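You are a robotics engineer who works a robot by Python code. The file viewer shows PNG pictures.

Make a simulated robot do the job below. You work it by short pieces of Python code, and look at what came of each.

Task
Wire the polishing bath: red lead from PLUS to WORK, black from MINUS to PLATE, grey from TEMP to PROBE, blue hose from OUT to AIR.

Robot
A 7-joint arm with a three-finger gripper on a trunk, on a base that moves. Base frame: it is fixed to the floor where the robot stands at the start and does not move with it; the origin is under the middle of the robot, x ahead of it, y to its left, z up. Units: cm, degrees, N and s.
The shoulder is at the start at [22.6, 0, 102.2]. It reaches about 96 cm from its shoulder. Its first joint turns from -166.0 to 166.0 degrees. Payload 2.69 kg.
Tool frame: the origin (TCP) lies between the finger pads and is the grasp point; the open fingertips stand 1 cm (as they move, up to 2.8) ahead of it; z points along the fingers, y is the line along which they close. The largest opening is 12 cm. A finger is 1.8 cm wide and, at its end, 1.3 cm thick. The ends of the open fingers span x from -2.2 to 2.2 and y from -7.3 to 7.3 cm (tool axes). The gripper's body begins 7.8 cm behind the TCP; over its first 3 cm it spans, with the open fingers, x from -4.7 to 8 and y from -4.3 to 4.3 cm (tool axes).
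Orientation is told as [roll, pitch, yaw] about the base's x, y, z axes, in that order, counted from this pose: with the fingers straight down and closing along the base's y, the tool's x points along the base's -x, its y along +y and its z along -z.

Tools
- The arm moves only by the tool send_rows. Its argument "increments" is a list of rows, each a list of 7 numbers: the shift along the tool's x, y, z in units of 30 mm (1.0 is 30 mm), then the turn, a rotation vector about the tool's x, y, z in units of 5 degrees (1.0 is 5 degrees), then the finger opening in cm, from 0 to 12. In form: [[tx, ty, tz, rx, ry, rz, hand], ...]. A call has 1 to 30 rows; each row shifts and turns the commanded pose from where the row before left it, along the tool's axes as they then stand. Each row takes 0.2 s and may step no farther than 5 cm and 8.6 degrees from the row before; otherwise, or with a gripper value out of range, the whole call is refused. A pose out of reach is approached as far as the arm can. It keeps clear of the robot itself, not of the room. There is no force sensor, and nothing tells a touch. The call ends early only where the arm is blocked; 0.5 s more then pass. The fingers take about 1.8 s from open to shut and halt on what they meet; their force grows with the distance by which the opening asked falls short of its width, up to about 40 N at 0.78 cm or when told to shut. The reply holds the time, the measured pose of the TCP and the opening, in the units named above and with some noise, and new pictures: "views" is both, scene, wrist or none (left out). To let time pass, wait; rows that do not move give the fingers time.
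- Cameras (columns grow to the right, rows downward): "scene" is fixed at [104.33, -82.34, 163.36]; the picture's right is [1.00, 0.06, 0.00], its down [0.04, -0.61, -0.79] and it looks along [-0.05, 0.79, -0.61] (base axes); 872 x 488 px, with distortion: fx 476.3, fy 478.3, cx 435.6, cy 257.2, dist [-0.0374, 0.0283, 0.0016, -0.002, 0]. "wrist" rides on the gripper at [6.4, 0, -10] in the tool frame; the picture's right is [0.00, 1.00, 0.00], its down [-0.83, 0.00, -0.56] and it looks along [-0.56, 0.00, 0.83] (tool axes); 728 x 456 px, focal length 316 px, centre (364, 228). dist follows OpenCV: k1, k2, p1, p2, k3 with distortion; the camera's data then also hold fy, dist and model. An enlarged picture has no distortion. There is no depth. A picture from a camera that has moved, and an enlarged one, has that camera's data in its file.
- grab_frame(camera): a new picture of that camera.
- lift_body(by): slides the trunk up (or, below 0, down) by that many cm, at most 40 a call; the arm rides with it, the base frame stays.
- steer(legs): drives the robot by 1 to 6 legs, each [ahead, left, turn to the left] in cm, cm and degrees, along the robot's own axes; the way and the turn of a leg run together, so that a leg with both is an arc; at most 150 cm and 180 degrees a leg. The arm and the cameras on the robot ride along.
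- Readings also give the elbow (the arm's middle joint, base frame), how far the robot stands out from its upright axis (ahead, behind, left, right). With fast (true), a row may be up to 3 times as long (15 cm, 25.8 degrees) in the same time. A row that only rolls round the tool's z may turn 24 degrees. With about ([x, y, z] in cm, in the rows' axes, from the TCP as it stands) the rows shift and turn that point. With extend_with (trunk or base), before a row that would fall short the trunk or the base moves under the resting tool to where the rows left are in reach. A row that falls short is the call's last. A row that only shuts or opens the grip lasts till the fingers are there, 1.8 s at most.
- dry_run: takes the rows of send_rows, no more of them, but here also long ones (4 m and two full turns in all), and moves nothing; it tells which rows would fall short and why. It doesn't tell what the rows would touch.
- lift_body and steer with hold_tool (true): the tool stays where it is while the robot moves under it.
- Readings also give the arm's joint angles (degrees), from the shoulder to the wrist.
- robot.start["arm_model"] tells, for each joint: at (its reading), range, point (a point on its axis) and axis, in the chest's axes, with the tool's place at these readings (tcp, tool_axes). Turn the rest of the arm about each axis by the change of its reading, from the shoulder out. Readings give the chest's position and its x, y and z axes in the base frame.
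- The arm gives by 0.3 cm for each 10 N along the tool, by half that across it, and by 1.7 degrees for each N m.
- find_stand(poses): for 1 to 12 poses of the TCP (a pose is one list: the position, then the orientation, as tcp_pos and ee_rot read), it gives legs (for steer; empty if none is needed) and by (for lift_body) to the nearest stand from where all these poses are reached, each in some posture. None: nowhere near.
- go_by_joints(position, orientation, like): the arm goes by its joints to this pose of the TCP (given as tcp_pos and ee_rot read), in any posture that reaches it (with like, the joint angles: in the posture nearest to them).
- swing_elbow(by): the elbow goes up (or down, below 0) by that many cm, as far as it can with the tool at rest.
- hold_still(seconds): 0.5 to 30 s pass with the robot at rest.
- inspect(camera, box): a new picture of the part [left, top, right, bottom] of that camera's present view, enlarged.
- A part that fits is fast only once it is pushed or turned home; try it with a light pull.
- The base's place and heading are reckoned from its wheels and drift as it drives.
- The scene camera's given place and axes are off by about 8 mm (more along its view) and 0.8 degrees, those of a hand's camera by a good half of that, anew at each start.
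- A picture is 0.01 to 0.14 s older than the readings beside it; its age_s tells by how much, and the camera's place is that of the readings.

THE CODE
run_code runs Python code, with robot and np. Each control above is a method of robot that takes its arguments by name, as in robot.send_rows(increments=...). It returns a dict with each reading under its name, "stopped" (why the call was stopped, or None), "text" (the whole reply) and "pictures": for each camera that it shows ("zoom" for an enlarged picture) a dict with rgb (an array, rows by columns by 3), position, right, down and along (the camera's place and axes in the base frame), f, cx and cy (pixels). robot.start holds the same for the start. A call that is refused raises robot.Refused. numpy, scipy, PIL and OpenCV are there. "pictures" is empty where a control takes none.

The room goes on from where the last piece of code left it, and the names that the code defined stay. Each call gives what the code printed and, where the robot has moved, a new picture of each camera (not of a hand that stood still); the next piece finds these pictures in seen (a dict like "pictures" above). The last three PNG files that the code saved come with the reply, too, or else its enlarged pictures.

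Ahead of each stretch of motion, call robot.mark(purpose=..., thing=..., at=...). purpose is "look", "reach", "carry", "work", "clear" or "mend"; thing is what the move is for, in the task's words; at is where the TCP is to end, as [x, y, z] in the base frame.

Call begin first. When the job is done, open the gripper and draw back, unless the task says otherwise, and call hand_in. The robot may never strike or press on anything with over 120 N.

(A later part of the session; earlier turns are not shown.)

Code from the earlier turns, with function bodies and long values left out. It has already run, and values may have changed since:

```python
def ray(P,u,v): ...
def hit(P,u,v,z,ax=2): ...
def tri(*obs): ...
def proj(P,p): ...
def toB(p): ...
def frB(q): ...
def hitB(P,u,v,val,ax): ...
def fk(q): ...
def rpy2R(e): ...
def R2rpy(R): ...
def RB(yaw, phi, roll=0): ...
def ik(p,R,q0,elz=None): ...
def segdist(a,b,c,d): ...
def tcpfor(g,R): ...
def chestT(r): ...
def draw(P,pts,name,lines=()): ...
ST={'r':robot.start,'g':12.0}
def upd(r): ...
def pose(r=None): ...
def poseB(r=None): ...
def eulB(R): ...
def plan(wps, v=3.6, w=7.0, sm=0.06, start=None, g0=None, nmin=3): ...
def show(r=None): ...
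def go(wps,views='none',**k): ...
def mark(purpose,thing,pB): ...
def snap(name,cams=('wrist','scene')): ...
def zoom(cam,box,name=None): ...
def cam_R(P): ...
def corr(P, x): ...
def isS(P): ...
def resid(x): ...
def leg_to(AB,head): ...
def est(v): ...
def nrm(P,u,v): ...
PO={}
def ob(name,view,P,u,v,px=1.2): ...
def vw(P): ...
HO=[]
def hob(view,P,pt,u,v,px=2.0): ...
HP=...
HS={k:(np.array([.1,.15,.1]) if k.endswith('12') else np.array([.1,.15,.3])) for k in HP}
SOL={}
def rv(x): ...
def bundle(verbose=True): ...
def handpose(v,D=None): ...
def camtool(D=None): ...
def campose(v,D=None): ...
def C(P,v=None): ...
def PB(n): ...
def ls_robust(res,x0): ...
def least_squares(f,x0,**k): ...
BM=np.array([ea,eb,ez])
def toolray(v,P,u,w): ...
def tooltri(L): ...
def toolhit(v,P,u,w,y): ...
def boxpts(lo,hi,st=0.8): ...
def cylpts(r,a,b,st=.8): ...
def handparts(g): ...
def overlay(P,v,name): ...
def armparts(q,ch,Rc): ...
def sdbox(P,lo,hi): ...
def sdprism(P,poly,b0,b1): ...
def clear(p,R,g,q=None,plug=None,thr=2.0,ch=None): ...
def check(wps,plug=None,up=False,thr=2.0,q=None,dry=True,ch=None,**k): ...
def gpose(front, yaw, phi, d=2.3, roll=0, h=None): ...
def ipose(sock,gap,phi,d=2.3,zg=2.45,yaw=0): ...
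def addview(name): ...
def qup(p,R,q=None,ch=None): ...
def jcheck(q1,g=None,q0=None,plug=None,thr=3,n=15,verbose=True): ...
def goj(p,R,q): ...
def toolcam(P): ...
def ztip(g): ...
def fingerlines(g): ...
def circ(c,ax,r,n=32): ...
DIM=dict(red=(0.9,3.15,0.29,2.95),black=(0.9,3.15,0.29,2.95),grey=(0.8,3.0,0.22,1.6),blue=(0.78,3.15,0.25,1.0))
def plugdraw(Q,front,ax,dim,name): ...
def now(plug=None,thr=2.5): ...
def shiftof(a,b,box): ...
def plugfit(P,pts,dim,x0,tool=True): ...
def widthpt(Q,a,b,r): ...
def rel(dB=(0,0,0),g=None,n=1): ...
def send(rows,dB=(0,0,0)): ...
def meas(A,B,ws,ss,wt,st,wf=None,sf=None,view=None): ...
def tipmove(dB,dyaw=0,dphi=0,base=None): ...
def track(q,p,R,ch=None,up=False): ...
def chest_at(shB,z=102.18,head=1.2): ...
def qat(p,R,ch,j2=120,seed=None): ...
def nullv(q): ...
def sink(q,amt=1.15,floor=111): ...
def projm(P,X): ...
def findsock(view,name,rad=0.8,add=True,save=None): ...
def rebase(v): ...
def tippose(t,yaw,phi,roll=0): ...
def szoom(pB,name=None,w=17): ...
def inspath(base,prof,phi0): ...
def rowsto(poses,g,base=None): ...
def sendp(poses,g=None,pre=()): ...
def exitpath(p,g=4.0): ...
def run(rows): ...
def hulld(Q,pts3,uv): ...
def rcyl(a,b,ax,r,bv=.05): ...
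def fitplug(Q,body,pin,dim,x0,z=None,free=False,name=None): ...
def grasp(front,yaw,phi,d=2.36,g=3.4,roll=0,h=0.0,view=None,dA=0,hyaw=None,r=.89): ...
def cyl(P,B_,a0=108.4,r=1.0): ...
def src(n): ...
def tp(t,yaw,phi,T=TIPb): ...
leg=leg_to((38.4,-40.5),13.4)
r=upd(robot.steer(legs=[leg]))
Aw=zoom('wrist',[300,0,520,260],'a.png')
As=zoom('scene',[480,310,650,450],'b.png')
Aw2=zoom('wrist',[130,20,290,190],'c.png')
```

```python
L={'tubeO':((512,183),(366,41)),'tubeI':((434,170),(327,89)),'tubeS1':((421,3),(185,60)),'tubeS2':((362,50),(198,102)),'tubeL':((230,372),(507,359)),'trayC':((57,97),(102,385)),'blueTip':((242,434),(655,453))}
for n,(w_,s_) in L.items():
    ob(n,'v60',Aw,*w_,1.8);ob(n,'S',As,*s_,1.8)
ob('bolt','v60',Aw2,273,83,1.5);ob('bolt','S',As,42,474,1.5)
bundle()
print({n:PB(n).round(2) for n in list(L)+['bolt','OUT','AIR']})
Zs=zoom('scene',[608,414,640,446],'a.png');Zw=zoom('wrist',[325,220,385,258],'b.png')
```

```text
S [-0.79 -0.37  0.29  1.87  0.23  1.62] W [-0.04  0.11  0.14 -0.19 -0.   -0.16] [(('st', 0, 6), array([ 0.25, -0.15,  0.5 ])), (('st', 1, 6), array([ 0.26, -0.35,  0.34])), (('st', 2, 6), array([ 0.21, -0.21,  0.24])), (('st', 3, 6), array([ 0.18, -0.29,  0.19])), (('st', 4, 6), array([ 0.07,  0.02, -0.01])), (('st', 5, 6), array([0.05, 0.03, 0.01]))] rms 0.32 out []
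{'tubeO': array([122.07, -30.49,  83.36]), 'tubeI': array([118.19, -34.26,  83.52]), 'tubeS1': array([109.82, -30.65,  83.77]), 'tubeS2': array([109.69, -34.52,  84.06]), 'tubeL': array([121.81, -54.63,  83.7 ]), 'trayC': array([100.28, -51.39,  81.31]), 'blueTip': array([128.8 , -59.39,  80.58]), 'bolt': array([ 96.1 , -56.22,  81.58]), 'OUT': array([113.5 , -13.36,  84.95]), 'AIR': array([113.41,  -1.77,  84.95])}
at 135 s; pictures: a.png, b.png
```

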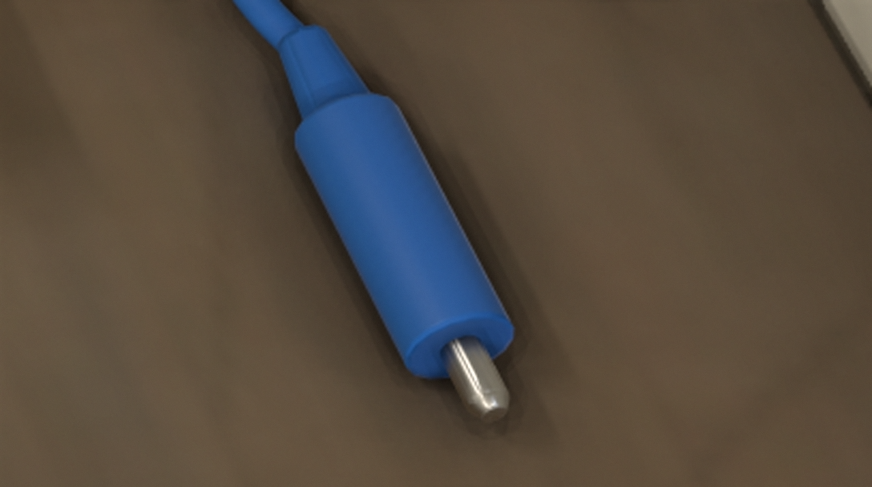

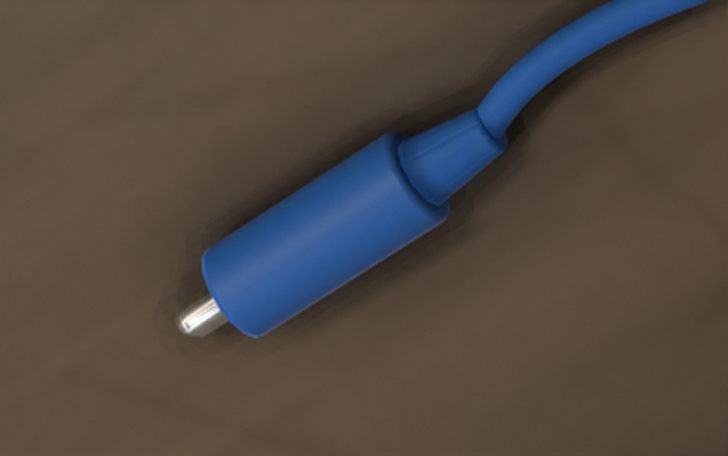

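```python
body=[(202,265),(205,252),(250,220),(320,175),(387,133),(450,212),(400,250),(330,294),(260,337),(245,336)]
pin=[(178,322),(184,312),(205,298),(225,323),(198,336),(186,335)]
f,yaw,dm=fitplug(C(Zw,'v60'),body,pin,DIM['blue'],(128.6,-58.5,-90),name='a.png')
f2,yaw2,dm2=fitplug(C(Zw,'v60'),body,pin,DIM['blue'],(128.6,-58.5,-90),free=True)
bodyS=[(295,140),(305,120),(375,94),(395,102),(455,215),(513,325),(505,350),(420,377),(405,360),(350,252)]
pinS=[(448,375),(475,415),(495,421),(508,410),(505,385),(490,357)]
fitplug(C(Zs,'S'),bodyS,pinS,DIM['blue'],(128.6,-58.5,-90),free=True,name='b.png')
```

```text
front [128.78 -58.41  80.75] yaw -88.2 dim [0.78 3.15 0.25 1.  ] res [-2.2  0.2  3.3  4.9  7.3  5.3  5.7  7.2  2.6 -3.1  3.3  3.8  3.8  1.3  5.3  4.4]
front [128.81 -58.54  80.67] yaw -88.4 dim [0.7  3.23 0.2  0.87] res [-0.1 -0.8 -2.  -0.6  1.5 -0.  -0.4  0.9  2.2 -0.8 -0.4  1.1  1.  -3.   0.9  0.3 -0.   0.  -0.  -0.1]
front [128.64 -58.77  80.66] yaw -89.5 dim [0.69 3.21 0.27 0.83] res [ 0.   0.1 -0.1  0.1 -0.1 -0.6  0.6 -0.9  0.6  0.3 -1.8  2.7 -2.   0.3  0.   0.5 -0.   0.   0.  -0.1]
at 135 s; pictures: a.png, b.png
```

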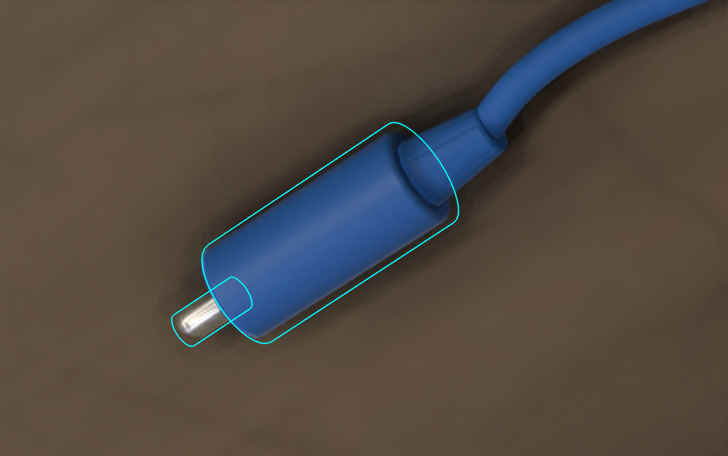

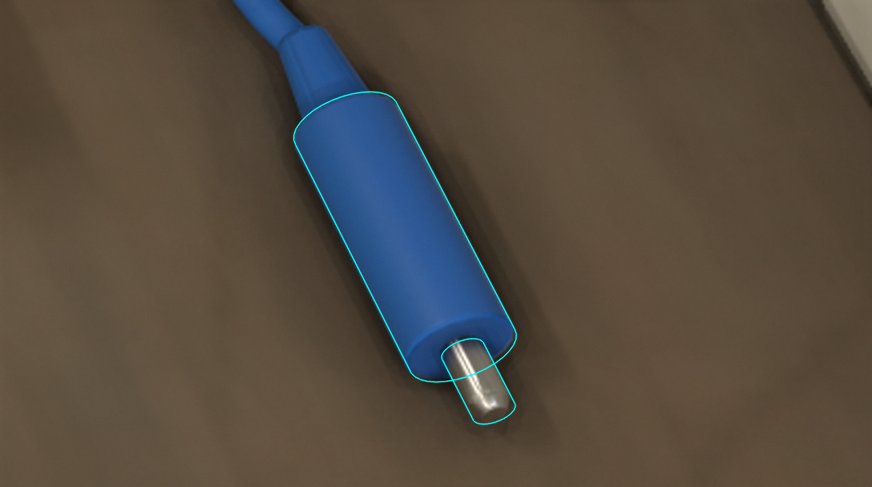

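```python
DIM['blue']=(0.7,3.2,0.24,0.9)
pg,Rg=gpose((128.8,-58.5,80.67),-88.5,7,d=2.4,h=-.03)
print(pg)
rebase('v60')
w=[(pg+[-4,2,13],RB(-80,6),3.0),(pg+[0,0,4.3],Rg,3.0)]
q=check(w,start=ST['cmd'],thr=4,dry=False)
rows,out=plan(w,start=ST['cmd']);print(robot.dry_run(increments=rows+rowsto([(pg,Rg)],3.0)[:0])['text'])
print(clear(pg,Rg,3.0,track(q,pg,Rg)[0],None,4),track(q,pg,Rg))
# wall position from this view
for u,v in [(535,345),(700,235),(330,452)]: print(hitB(C(Aw,'v60'),u,v,80,2))
```

```text
[128.73 -55.81  83.02]
11 rows; err 0.0 q [ 35.  99. -94.  47.  92. -94. 101.] elbow [ 92.9  -57.83 108.25] {'palm-wallB': (2.08, 10), 'fing-wallB': (3.12, 10), 'fing-tube': (3.94, 9), 'flange-wallB': (2.82, 10), 'wrist-wallB': (2.85, 10)}
every row is in reach
{'palm-wallB': 2.08, 'fing-wallB': 3.12, 'fing-bench': -0.03, 'fing-tube': 3.62, 'flange-wallB': 2.82, 'wrist-wallB': 2.8} (array([ 35.44,  95.43, -95.37,  48.7 ,  90.81, -91.1 , 102.6 ]), np.float64(0.0016354373269622836))
[136.91 -33.78  80.  ]
[135.51 -19.99  80.  ]
[136.07 -54.3   80.  ]
at 135 s; pictures: scene, wrist
```

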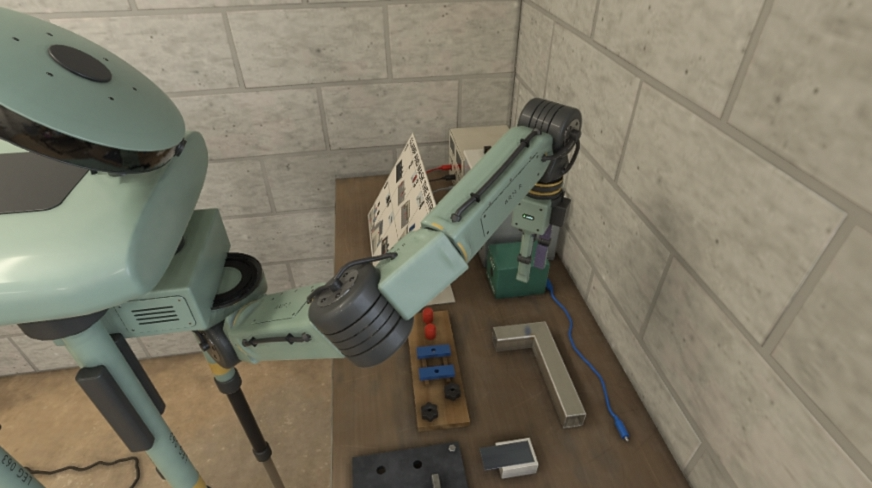

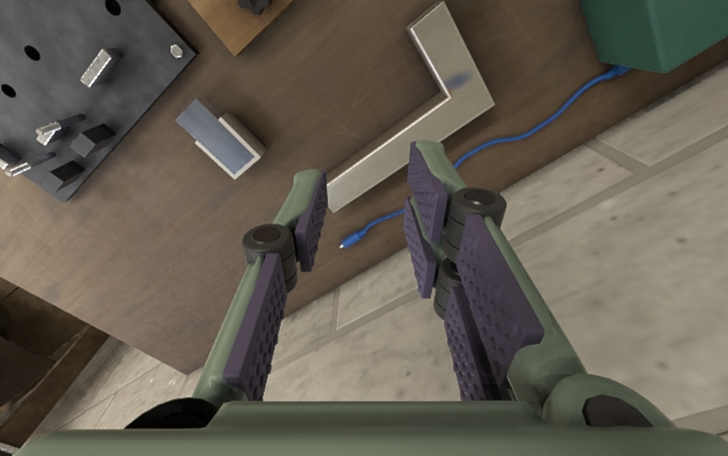

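```python
mark('reach','blue hose plug',pg)
go(w,start=ST['cmd']);now(thr=3)
addview('v61');A=zoom('wrist',[290,90,460,230],'a.png')
im=plugdraw(C(A,'v61'),frB([128.8,-58.5,80.67]),frB([np.cos(np.radians(-88.5)),np.sin(np.radians(-88.5)),0]),DIM['blue'],'b.png')
```

```text
t 137.8 tcpB [128.75 -55.96  87.32] yaw,phi,roll [-88.5   7.1   0. ] grip 3.06 q [34.4, 101.3, -100.9, 47.0, 98.9, -91.2, 101.2] elbowB [ 92.91 -57.44 109.5 ] chestB [ 51.18 -41.41 103.36] stopped None
{'palm-wallB': 2.06, 'flange-wallB': 2.8, 'wrist-wallB': 2.93}
at 138 s; pictures: scene, wrist, a.png, b.png
```

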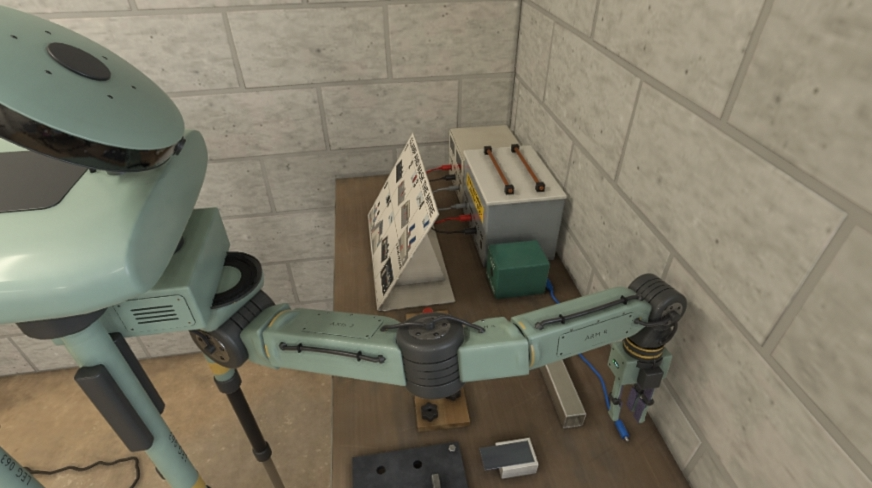

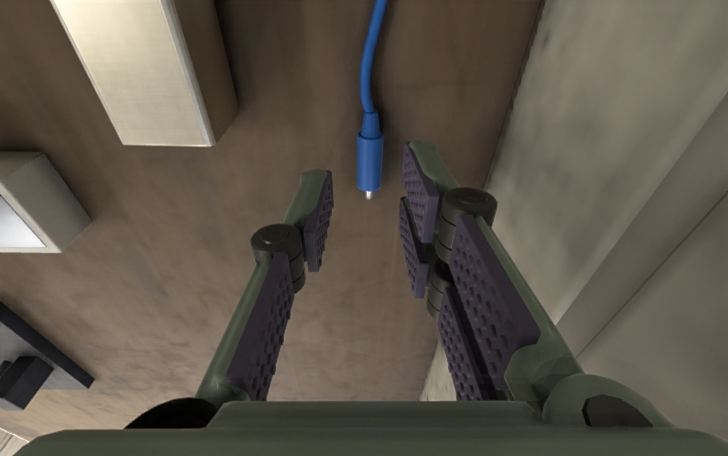

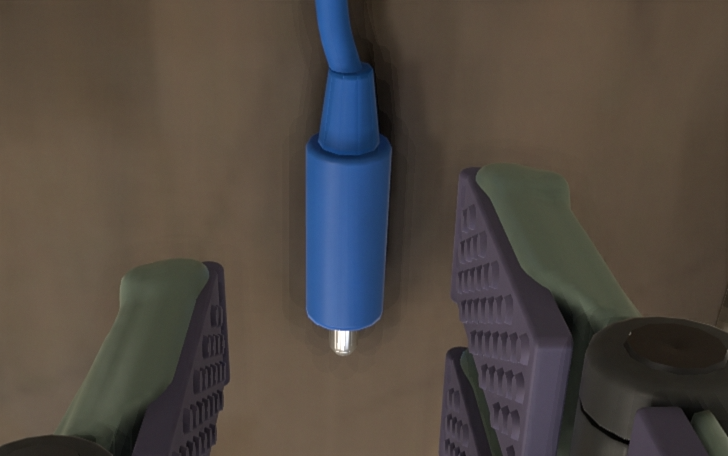

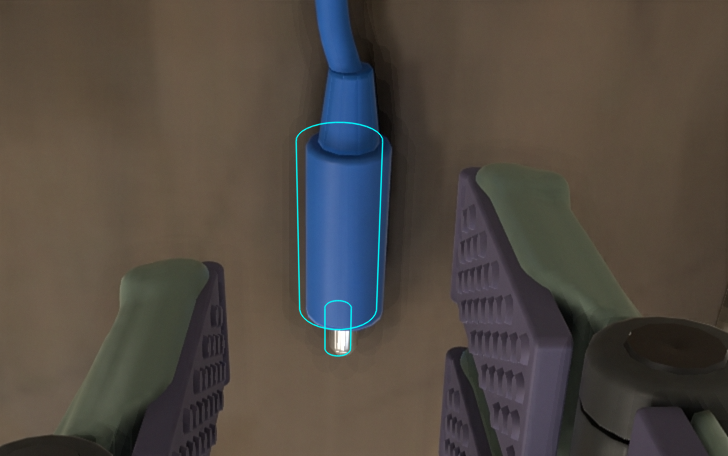

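```python
body=[(306,150),(306,200),(306.5,260),(307,312),(318,325),(345,330.5),(370,326),(382,314),(385,260),(388.5,200),(391.5,150),(385,136),(312,137)]
pin=[(329,335),(329.5,345),(342,355.5),(356,346),(357,335)]
f,yaw,dm=fitplug(C(A,'v61'),body,pin,DIM['blue'],(128.8,-58.5,-89),free=True,name='b.png')
f,yaw,dm=fitplug(C(A,'v61'),body,pin,dm,(128.8,-58.5,-89))
# cross-check the height with the former view
print(toB(tri((C(A,'v61'),342,352),(C(Zw,'v60'),182,326))[0]),tri((C(A,'v61'),342,352),(C(Zw,'v60'),182,326))[1])
```

```text
front [128.92 -58.59  80.66] yaw -89.4 dim [0.69 3.24 0.25 0.86] res [-0.4 -0.3  0.4  0.5 -0.5  0.8 -0.5 -0.5  0.1  0.2  0.2 -0.6  0.6 -0.6  0.1  0.   0.5 -0.  -0.   0.   0.  -0. ]
front [128.92 -58.59  80.66] yaw -89.4 dim [0.69 3.24 0.25 0.86] res [-0.4 -0.3  0.4  0.5 -0.5  0.8 -0.5 -0.5  0.1  0.2  0.2 -0.6  0.6 -0.6  0.1  0.   0.5 -0. ]
[128.91 -59.56  80.5 ] [0.04, 0.04]
at 138 s; pictures: b.png
```

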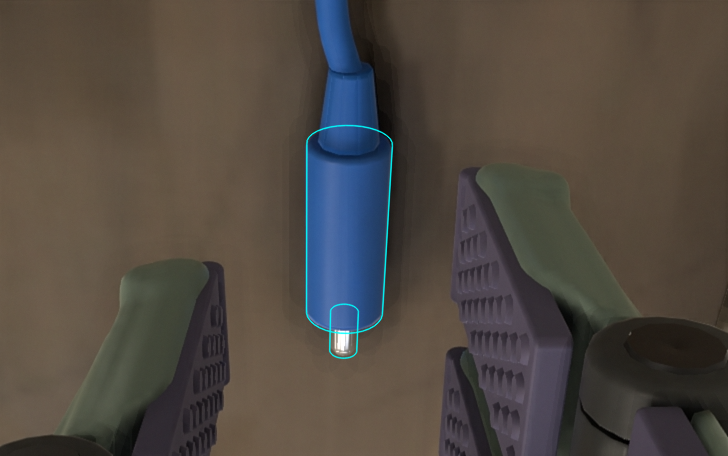

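```python
DIM['blue']=(0.7,3.2,0.25,0.88)
grasp((128.92,-58.56,80.67),-89.4,7,d=2.4,view='v61',g=3.0,r=.7,h=-.03)
addview('v62');A=zoom('wrist',[328,205,404,281],'a.png');B=szoom((128.9,-58,81),'b.png')
```

```text
4 rows; err 0.0 q [  34.   98. -102.   47.   98.  -88.  103.] elbow [ 93.03 -57.79 107.68] {'fing-bench': (-0.03, 3)}
every row is in reach
t 140.5 tcpB [129.03 -55.83  83.35] yaw,phi,roll [-89.5   6.9   0. ] grip 1.39 q [34.2, 97.8, -101.3, 47.0, 96.7, -88.7, 102.7] elbowB [ 93.1  -57.77 107.53] chestB [ 51.19 -41.4  103.36] stopped None
at 141 s; pictures: scene, wrist, a.png, b.png
```

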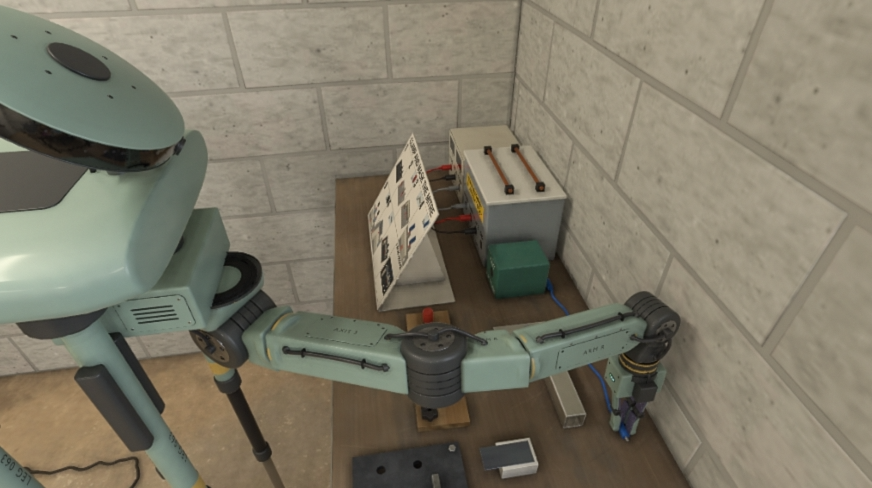

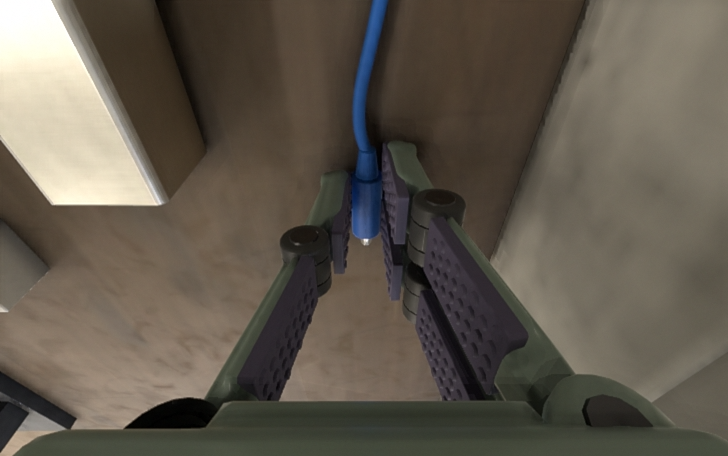

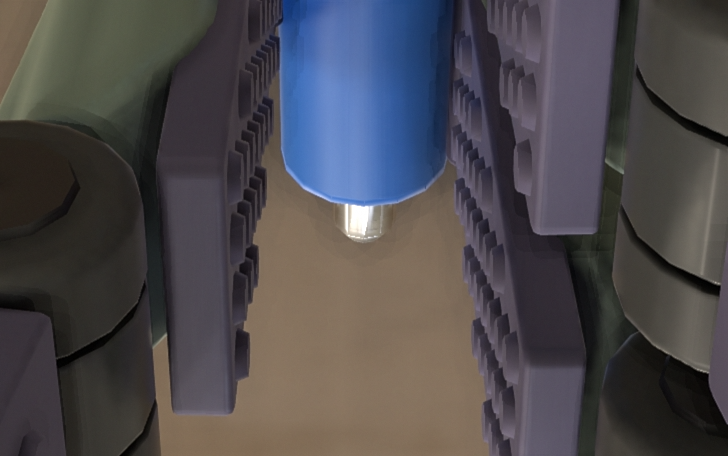

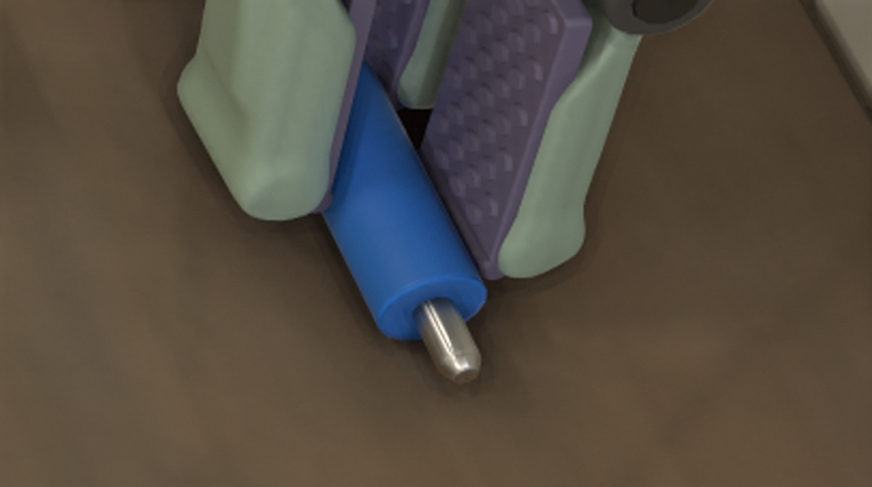

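```python
p,R=handpose('v62');tipB=np.array([128.92,-59.46,80.67])
print('tip in tool',R.T@(frB(tipB)-p), 'tri',[ (toB(x[0]),x[1],R.T@(x[0]-p)) for x in [tri((C(A,'v62'),362,232),(C(B,'S'),463,373))]])
TIP=np.array([-3.3,-.03,3.05]);PIN=[TIP]
oS=toB(campose('S')[0])
def sight(q,p,R,tgt,g=1.4):
    c,Rc=chestT(ST['r']);parts={k:p+x@R.T for k,x in handparts(g).items()};parts.update(armparts(q,BM@c,BM@Rc))
    d=np.array(tgt,float)-oS;L=np.linalg.norm(d);d/=L;o={}
    for k,x in parts.items():
        t=(x-oS)@d;m=t<L;
        if m.any():
            e=np.linalg.norm((x-oS)-t[:,None]*d,axis=1)[m].min()
            if e<6:o[k]=round(float(e),1)
    return o
p0=ST['cmd'][0]
for top in [(125,-57,107),(123,-57,107),(121,-56,108),(126,-58,104)]:
    w=[(p0+[0,-.3,4],RB(-89,7),0),(np.array(top,float),RB(-78,7),0)]
    q=check(w,start=ST['cmd'],g0=0,plug=PIN,thr=1.8,dry=False,up=True)
    rows,out=plan(w,start=ST['cmd'],g0=0);print(top,robot.dry_run(increments=rows)['text'][:150],sight(q,*w[-1][:2],(128,-23,80.7)))
```

```text
tip in tool [-3.26 -0.05  3.05] tri [(array([128.84, -59.56,  80.53]), [0.12, 0.12], array([-3.34, -0.13,  3.2 ]))]
9 rows; err 0.0 q [  32.  124. -119.   41.  125.  -99.   81.] elbow [ 89.19 -54.37 122.08] {'fing-bench': (1.41, 0), 'pin-bench': (1.71, 0)}
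(125, -57, 107) every row is in reach {'fore': 4.6}
9 rows; err 0.0 q [  39.  124. -108.   50.  120.  -99.   87.] elbow [ 87.22 -57.36 122.57] {'fing-bench': (1.44, 0), 'pin-bench': (1.73, 0)}
(123, -57, 107) every row is in reach {'fore': 3.8}
9 rows; err 0.0 q [  44.  124. -100.   57.  117. -101.   91.] elbow [ 85.73 -59.13 122.96] {'fing-bench': (1.52, 0)}
(121, -56, 108) every row is in reach {'palm': 5.2, 'fore': 4.3}
8 rows; err 0.0 q [  30.  124. -129.   41.  133.  -94.   79.] elbow [ 89.71 -53.87 121.63] {'fing-bench': (1.43, 0), 'pin-bench': (1.72, 0)}
(126, -58, 104) every row is in reach {'fore': 3.5}
at 141 s; pictures: scene, wrist
```

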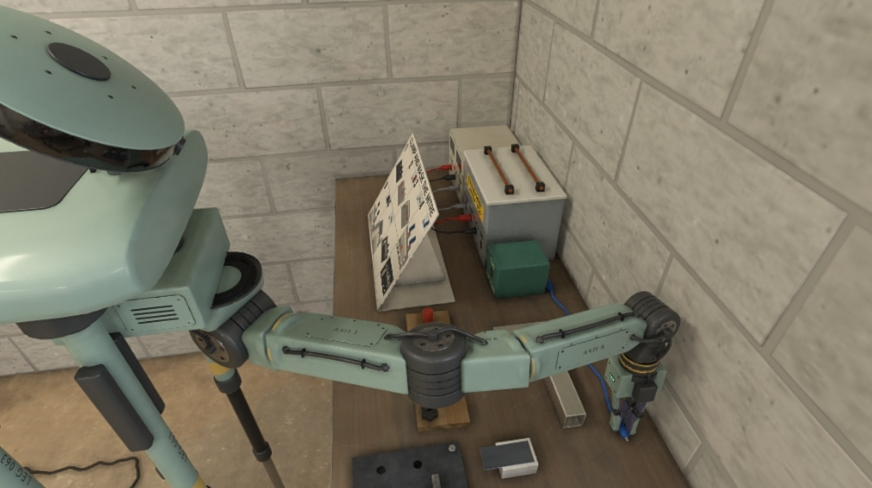

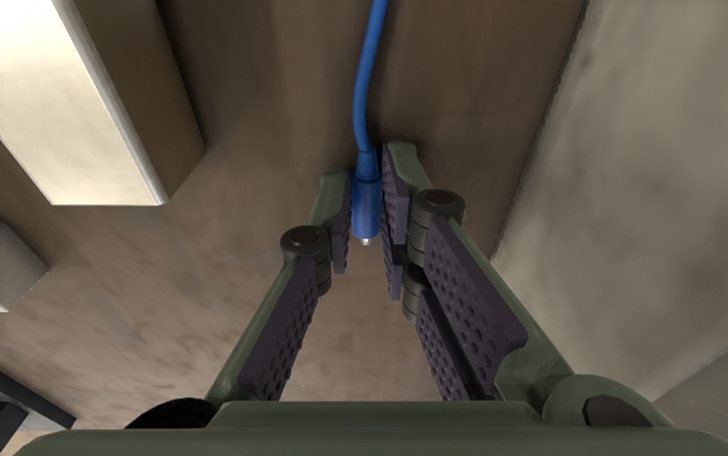

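```python
w=[(p0+[0,-.3,4],RB(-89,7),0),(np.array([124,-56.3,106.5]),RB(-78,7),0)]
mark('carry','blue hose plug to OUT',tippose(PB('OUT')-[.6,0,0],0,7)[0])
go(w,start=ST['cmd'],g0=0,v=2.9)
addview('v63');B=zoom('scene',[500,230,660,360],'b.png')
```

```text
t 142.9 tcpB [124.13 -56.21 106.71] yaw,phi,roll [-78.39   6.9    0.1 ] grip 1.39 q [37.9, 116.2, -92.8, 46.9, 104.3, -105.5, 89.0] elbowB [ 89.08 -57.73 119.08] chestB [ 51.19 -41.4  103.41] stopped None
at 143 s; pictures: scene, wrist, b.png
```

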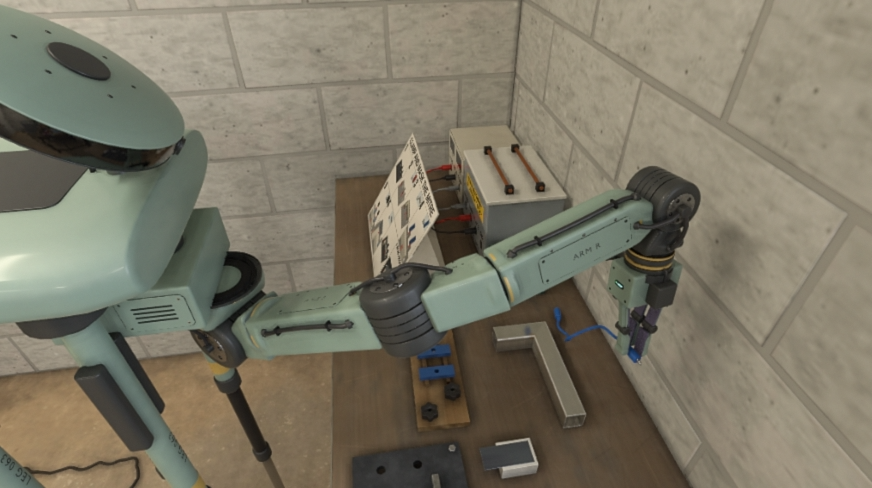

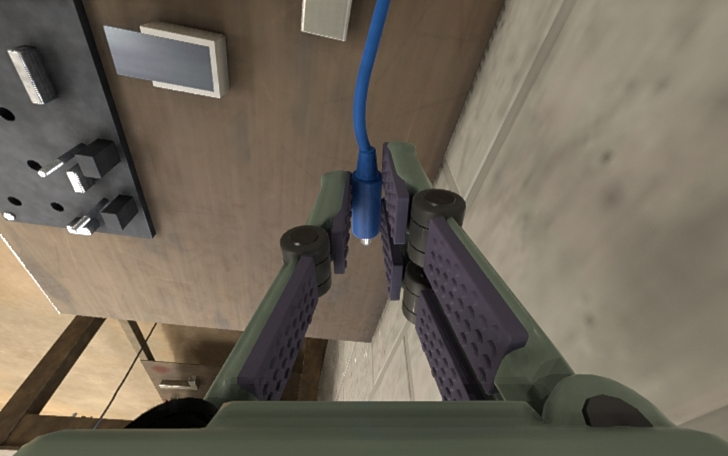

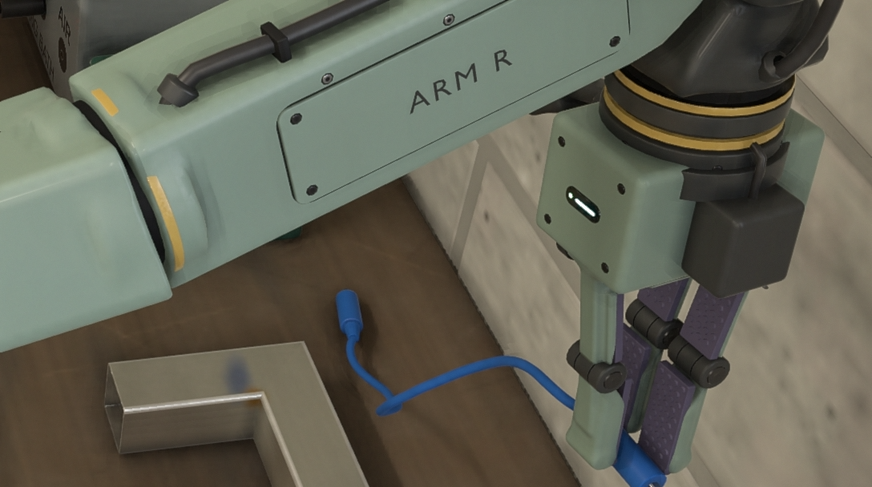

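```python
Q=C(B,'S')
print('front',hitB(Q,346,296,80.7,2),'rear',hitB(Q,351,324,80.7,2),'relief end',hitB(Q,354,340,80.7,2),'pump corner',hitB(Q,301,237,80,2))
for uv in [(352,355),(365,377),(388,398),(380,412)]: print(uv,[hitB(Q,*uv,z,2).round(1) for z in(80.3,84,88)])
Zp=zoom('scene',[540,290,590,350],'a.png')
```

```text
front [127.27 -24.48  80.7 ] rear [126.73 -26.93  80.7 ] relief end [126.43 -28.3   80.7 ] pump corner [126.56 -17.95  80.  ]
(352, 355) [array([126.1, -29.2,  80.3]), array([124.3, -32.4,  84. ]), array([122.4, -35.9,  88. ])]
(365, 377) [array([126.2, -31.1,  80.3]), array([124.4, -34.2,  84. ]), array([122.5, -37.7,  88. ])]
(388, 398) [array([127. , -32.9,  80.3]), array([125.2, -36. ,  84. ]), array([123.2, -39.4,  88. ])]
(380, 412) [array([126.1, -33.9,  80.3]), array([124.3, -37. ,  84. ]), array([122.4, -40.3,  88. ])]
at 143 s; pictures: a.png
```

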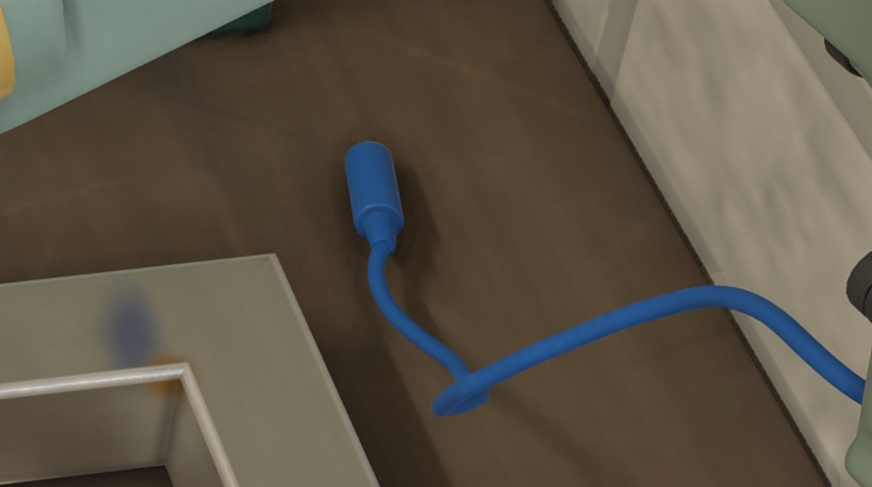

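```python
pp,Rp=tippose(PB('OUT')-[.9,0,0],0,7);print(pp,PB('OUT'))
rebase('v63')
w=[(np.array([114,-44,104.]),RB(-45,5),0),(np.array([107.5,-30,100.]),RB(-10,4),0),(np.array([107.3,-21.5,93.5]),RB(0,5),0),(pp+[-.6,-1.5,1.2],RB(0,7),0),(pp,Rp,0)]
for up in (False,True): q=check(w,start=ST['cmd'],g0=0,plug=PIN,thr=3.5,dry=False,up=up)
rows,out=plan(w,start=ST['cmd'],g0=0);print(robot.dry_run(increments=rows)['text'][:200],sight(q,pp,Rp,PB('OUT')),sight(q,pp,Rp,(127,-26,81)))
q=check(w,start=ST['cmd'],g0=0,plug=PIN,thr=0,dry=False);print(sight(q,pp,Rp,PB('OUT')),sight(q,pp,Rp,(127,-26,81)))
```

```text
[108.95 -13.33  87.57] [113.5  -13.36  84.95]
18 rows; err 0.0 q [ 18.  99. -87.  96.  92. -91.  80.] elbow [ 96.22 -48.09 109.22] {'cam-board': (0.49, 14), 'fing-pump': (1.74, 17), 'flange-board': (3.08, 15), 'pin-pump': (0.6, 17), 'cam-leg': (3.44, 17), 'fore-board': (3.34, 17)}
18 rows; err 0.0 q [  13.  124. -112.   96.  117.  -66.   73.] elbow [ 91.78 -44.5  122.43] {'cam-board': (0.49, 14), 'fing-pump': (1.74, 17), 'flange-board': (3.08, 15), 'pin-pump': (0.6, 17), 'cam-leg': (3.44, 17)}
every row is in reach {'palm': 5.5, 'fing': 2.2} {}
18 rows; err 0.0 q [ 18.  99. -87.  96.  92. -91.  80.] elbow [ 96.22 -48.09 109.22] {}
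{'palm': 5.5, 'fing': 2.2, 'fore': 1.4, 'elbow': 3.3} {}
at 143 s; pictures: scene, wrist
```

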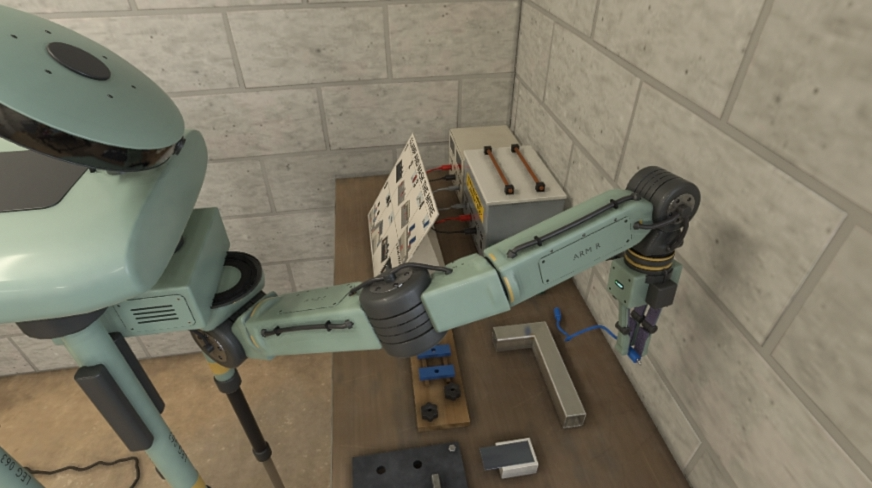

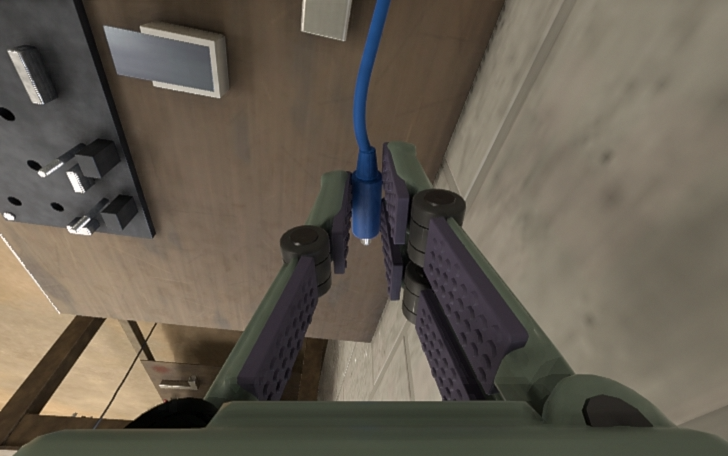

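```python
pp,Rp=tippose(PB('OUT')-[1.0,0,0],0,7)
w=[(np.array([114,-44,103.5]),RB(-45,5),0),(np.array([107.5,-31,98.5]),RB(-8,3),0),(np.array([107.3,-23.5,91.8]),RB(0,3),0),(np.array([108.1,-17.5,88.3]),RB(0,5),0),(pp,Rp,0)]
for up in (False,True): q=check(w,start=ST['cmd'],g0=0,plug=PIN,thr=3.5,dry=False,up=up)
rows,out=plan(w,start=ST['cmd'],g0=0);print(robot.dry_run(increments=rows)['text'][:200])
for o in out[9:]:print(o[0].round(1),clear(o[0],o[1],1.4,None,PIN,3))
```

```text
18 rows; err 0.0 q [ 18.  99. -87.  96.  92. -91.  80.] elbow [ 96.21 -48.11 109.24] {'cam-board': (1.84, 14), 'fing-pump': (1.84, 17), 'pin-pump': (0.7, 17), 'flange-board': (3.32, 17), 'cam-leg': (3.39, 17), 'fore-board': (3.26, 17)}
18 rows; err 0.0 q [  14.  124. -112.   96.  117.  -66.   73.] elbow [ 91.77 -44.54 122.43] {'cam-board': (1.84, 14), 'fing-pump': (1.84, 17), 'pin-pump': (0.7, 17), 'flange-board': (3.32, 17), 'cam-leg': (3.39, 17)}
every row is in reach
[108.8 -33.4  99.4] {}
[107.9 -31.   98.1] {}
[107.5 -28.4  96.1] {}
[107.4 -25.8  93.9] {}
[107.5 -23.   91.8] {}
[107.8 -20.1  89.9] {'cam-board': 1.84, 'pin-pump': 2.45}
[108.2 -17.   88.5] {'cam-board': 2.56, 'fing-pump': 2.52, 'pin-pump': 1.4}
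[108.7 -14.3  87.8] {'fing-pump': 2.02, 'pin-pump': 0.9}
[108.9 -13.3  87.6] {'fing-pump': 1.83, 'pin-pump': 0.7}
at 143 s; pictures: scene, wrist
```

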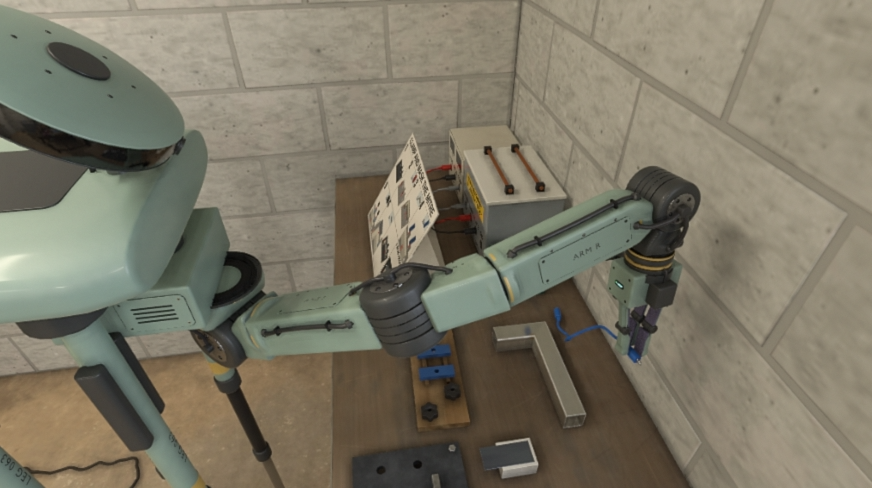

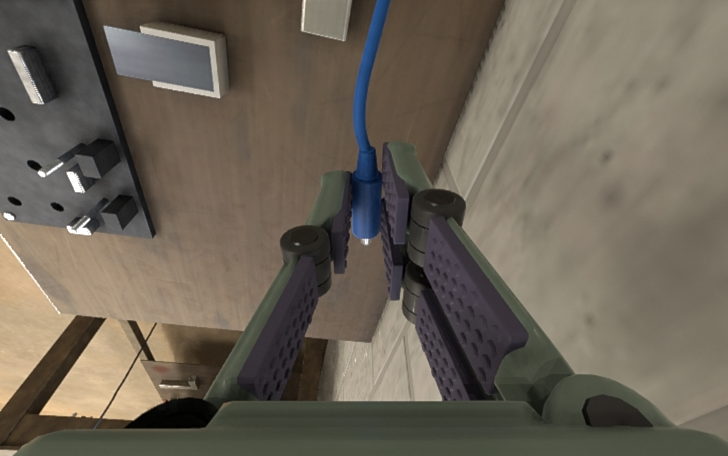

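```python
mark('carry','blue hose plug to OUT',pp)
go(w,start=ST['cmd'],g0=0);now(PIN,3.5)
addview('v64');A=zoom('wrist',[328,205,404,281],'a.png');B=szoom(PB('OUT')-[3,0,0],'b.png')
```

```text
t 147.2 tcpB [108.66 -13.29  87.54] yaw,phi,roll [0.12 6.7  0.2 ] grip 1.39 q [18.1, 103.8, -91.0, 96.3, 96.9, -86.2, 79.2] elbowB [ 95.49 -47.92 111.62] chestB [ 51.26 -41.37 103.1 ] stopped None
{'cam-board': 3.29, 'cam-leg': 3.34, 'fing-pump': 2.03, 'flange-board': 3.23, 'pin-pump': 0.91, 'fore-board': 3.33}
at 147 s; pictures: scene, wrist, a.png, b.png
```

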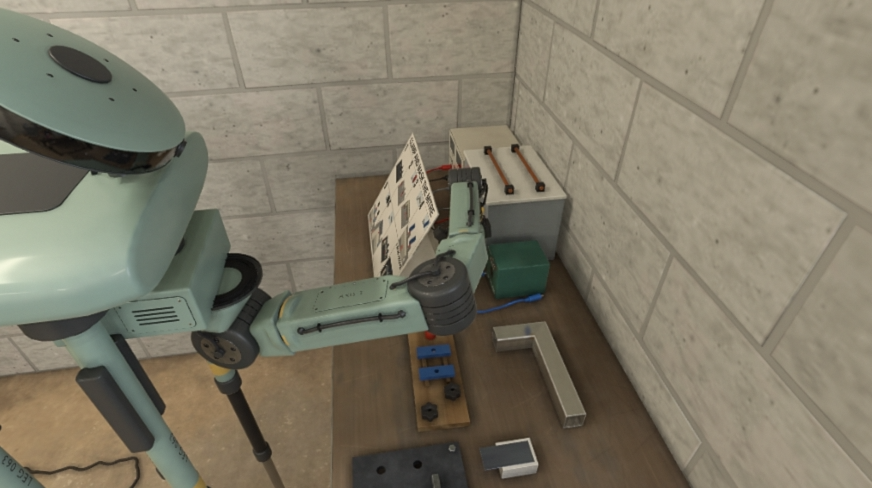

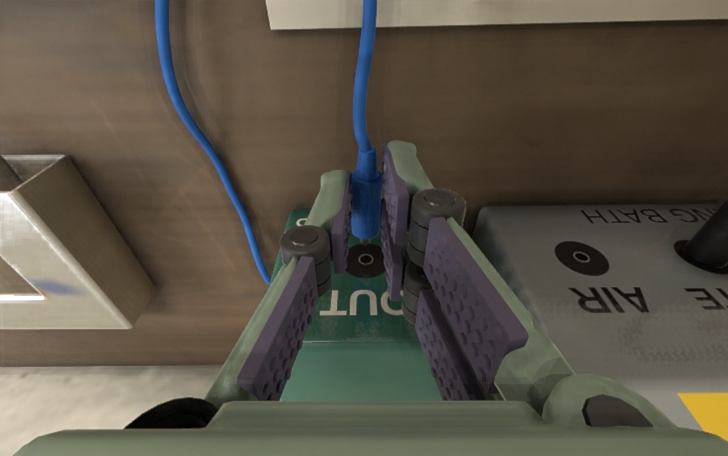

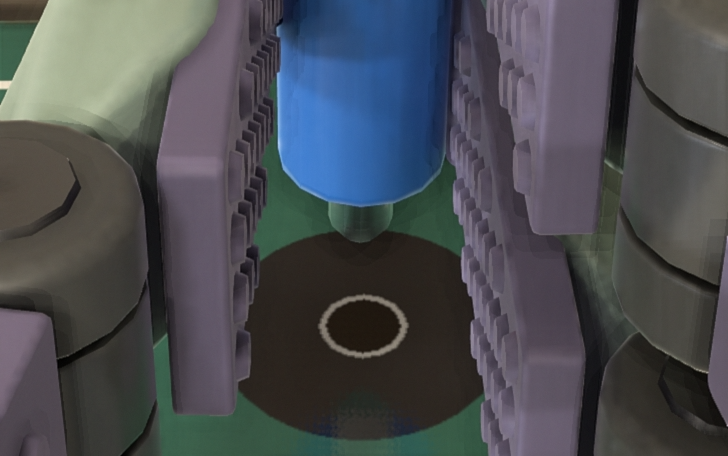

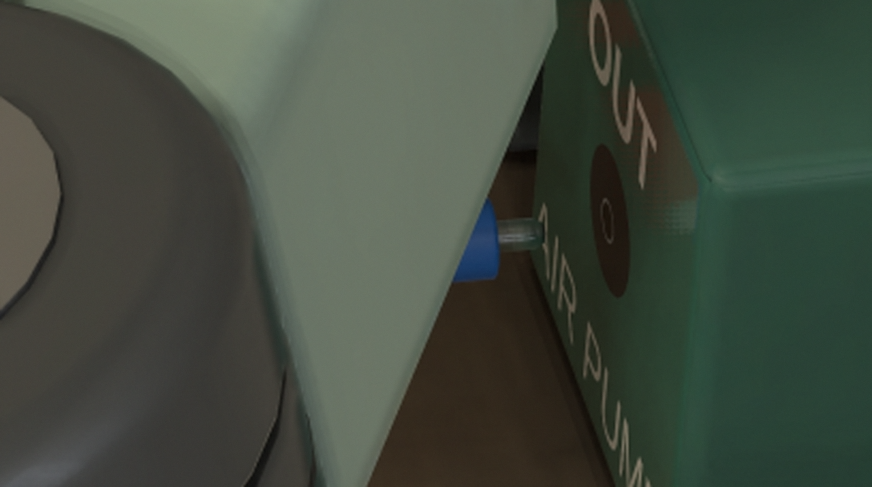

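```python
findsock('v64','OUT');findsock('v64','AIR');bundle()
print(PB('OUT'),PB('AIR'))
d=meas(A,B,(364,326),(607,220),(360.5,232.5),(543,233),view='v64')
Bz=szoom(PB('OUT')-[1,0,0],'b.png',w=8)
Zp=zoom('scene',[470,270,560,330],'a.png')
```

```text
OUT score 87.1 off [ 0.15 -0.05  0.36] px [380.7 223. ]
AIR score 76.9 off [ 0.34 -0.13  0.36] px [391.  215.2]
S [-0.79 -0.53  0.18  2.08  0.17  1.68] W [-0.04  0.1   0.14 -0.18 -0.01 -0.15] [(('st', 0, 6), array([ 0.14, -0.32,  0.7 ])), (('st', 1, 6), array([ 0.15, -0.54,  0.54])), (('st', 2, 6), array([ 0.11, -0.41,  0.46])), (('st', 3, 6), array([ 0.07, -0.48,  0.39])), (('st', 4, 6), array([-0.1 ,  0.01,  0.06])), (('st', 5, 6), array([-0.13,  0.03,  0.1 ]))] rms 0.33 out []
[113.41 -13.21  84.94] [113.27  -1.6   84.95]
socket [113.4  -13.2   84.96] [0.01, 0.01] tip [112.31 -13.25  84.87] [0.02, 0.02] socket-tip [1.09 0.04 0.09]
tip in tool [-3.25 -0.04  3.03]
at 147 s; pictures: b.png, a.png
```

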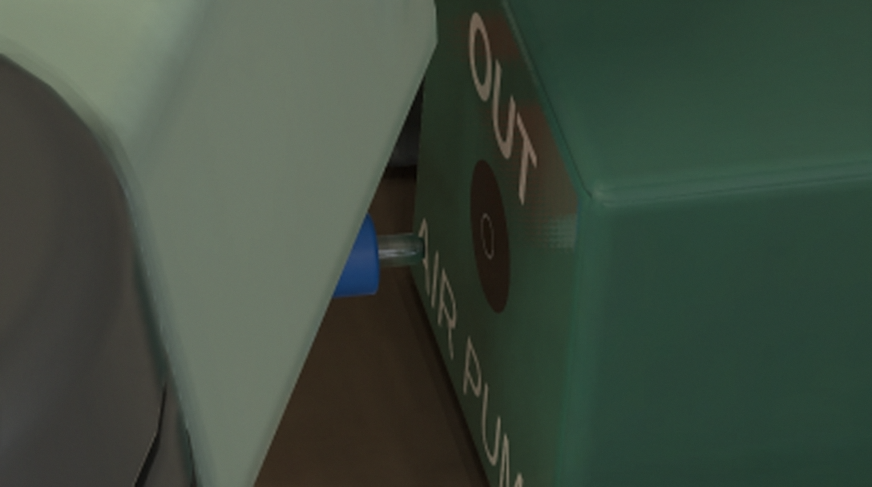

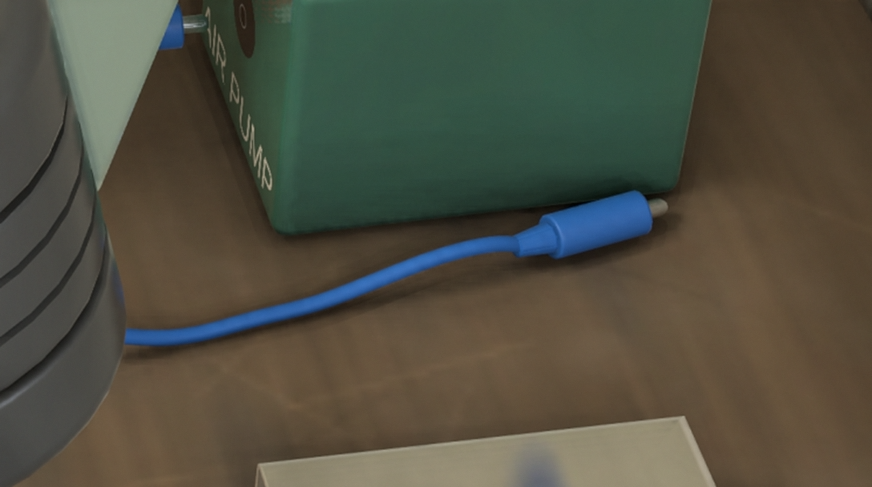

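```python
Q=C(Zp,'S')
Zq=zoom('scene',[518,284,550,306],'a.png')
print('pump bottom',[hitB(Q,*uv,80,2).round(2) for uv in [(290,236),(450,217),(560,204),(676,192)]])
body=[(543,218),(570,208),(600,199),(633,191),(645,200),(651,228),(620,240),(590,249),(558,259)]
pin=[(650,201),(662,199),(667,206),(664,212),(654,216)]
f,yaw,dm=fitplug(Q,body,pin,DIM['blue'],(125,-20,10))
plugdraw(C(Zq,'S'),frB(f),frB([np.cos(np.radians(yaw)),np.sin(np.radians(yaw)),0]),DIM['blue'],'b.png')
print([hitB(Q,*uv,80.3,2).round(1) for uv in [(515,244),(450,255),(350,290),(250,317),(130,337)]])
```

```text
pump bottom [array([114.07, -17.98,  80.  ]), array([119.15, -17.9 ,  80.  ]), array([122.66, -17.85,  80.  ]), array([126.38, -17.87,  80.  ])]
front [124.66 -19.23  80.67] yaw 13.2 dim [0.7  3.2  0.25 0.88] res [ 2.  -0.  -0.2  0.9 -0.4 -1.3  1.5  1.4  0.9  1.   1.   0.2  0.9 -0.1]
[array([120.7, -19.7,  80.3]), array([118.6, -19.8,  80.3]), array([115.2, -20.8,  80.3]), array([111.9, -21.5,  80.3]), array([108.2, -21.8,  80.3])]
at 147 s; pictures: a.png, b.png
```

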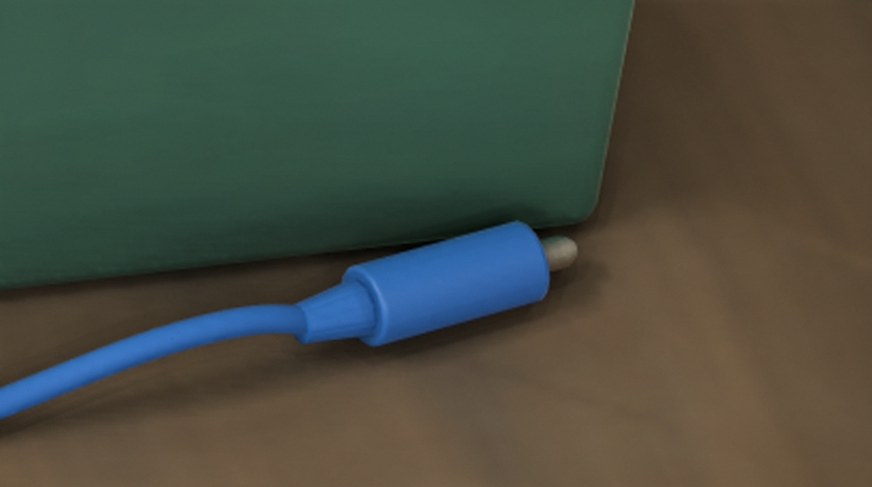

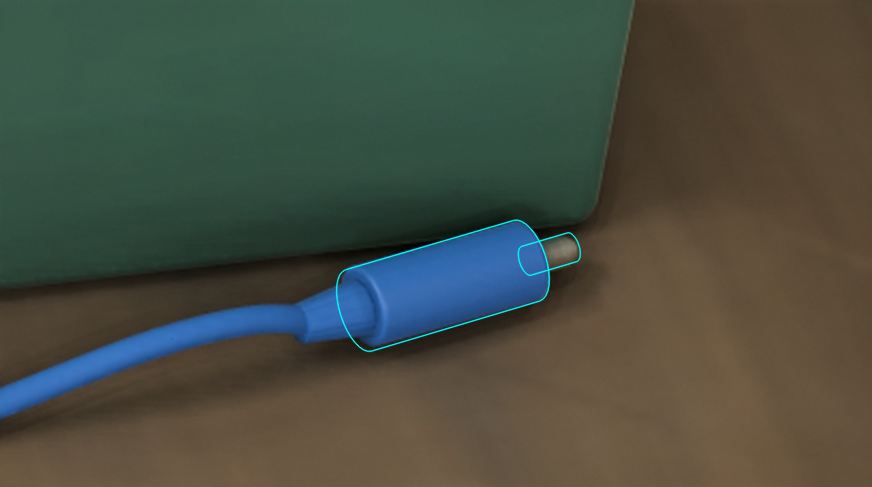

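```python
TIP=np.array([-3.25,-.04,3.03]);PIN=[TIP]
rebase('v64')
sendp([tipmove((.5,.02,.04),0,.1),tipmove((.93,.03,.07),0,.25)])
addview('v65');A=zoom('wrist',[328,205,404,281],'a.png');B=szoom(PB('OUT')-[1,0,0],'b.png',w=8)
```

```text
t 148.3 tcpB [109.61 -13.14  87.34] yaw,phi,roll [ 0.19  7.2  -0.1 ] grip 1.39 q [17.6, 103.6, -91.2, 94.7, 96.3, -86.2, 78.1] elbowB [ 95.59 -47.55 111.38] chestB [ 51.27 -41.36 103.09] stopped None
at 148 s; pictures: scene, wrist, a.png, b.png
```

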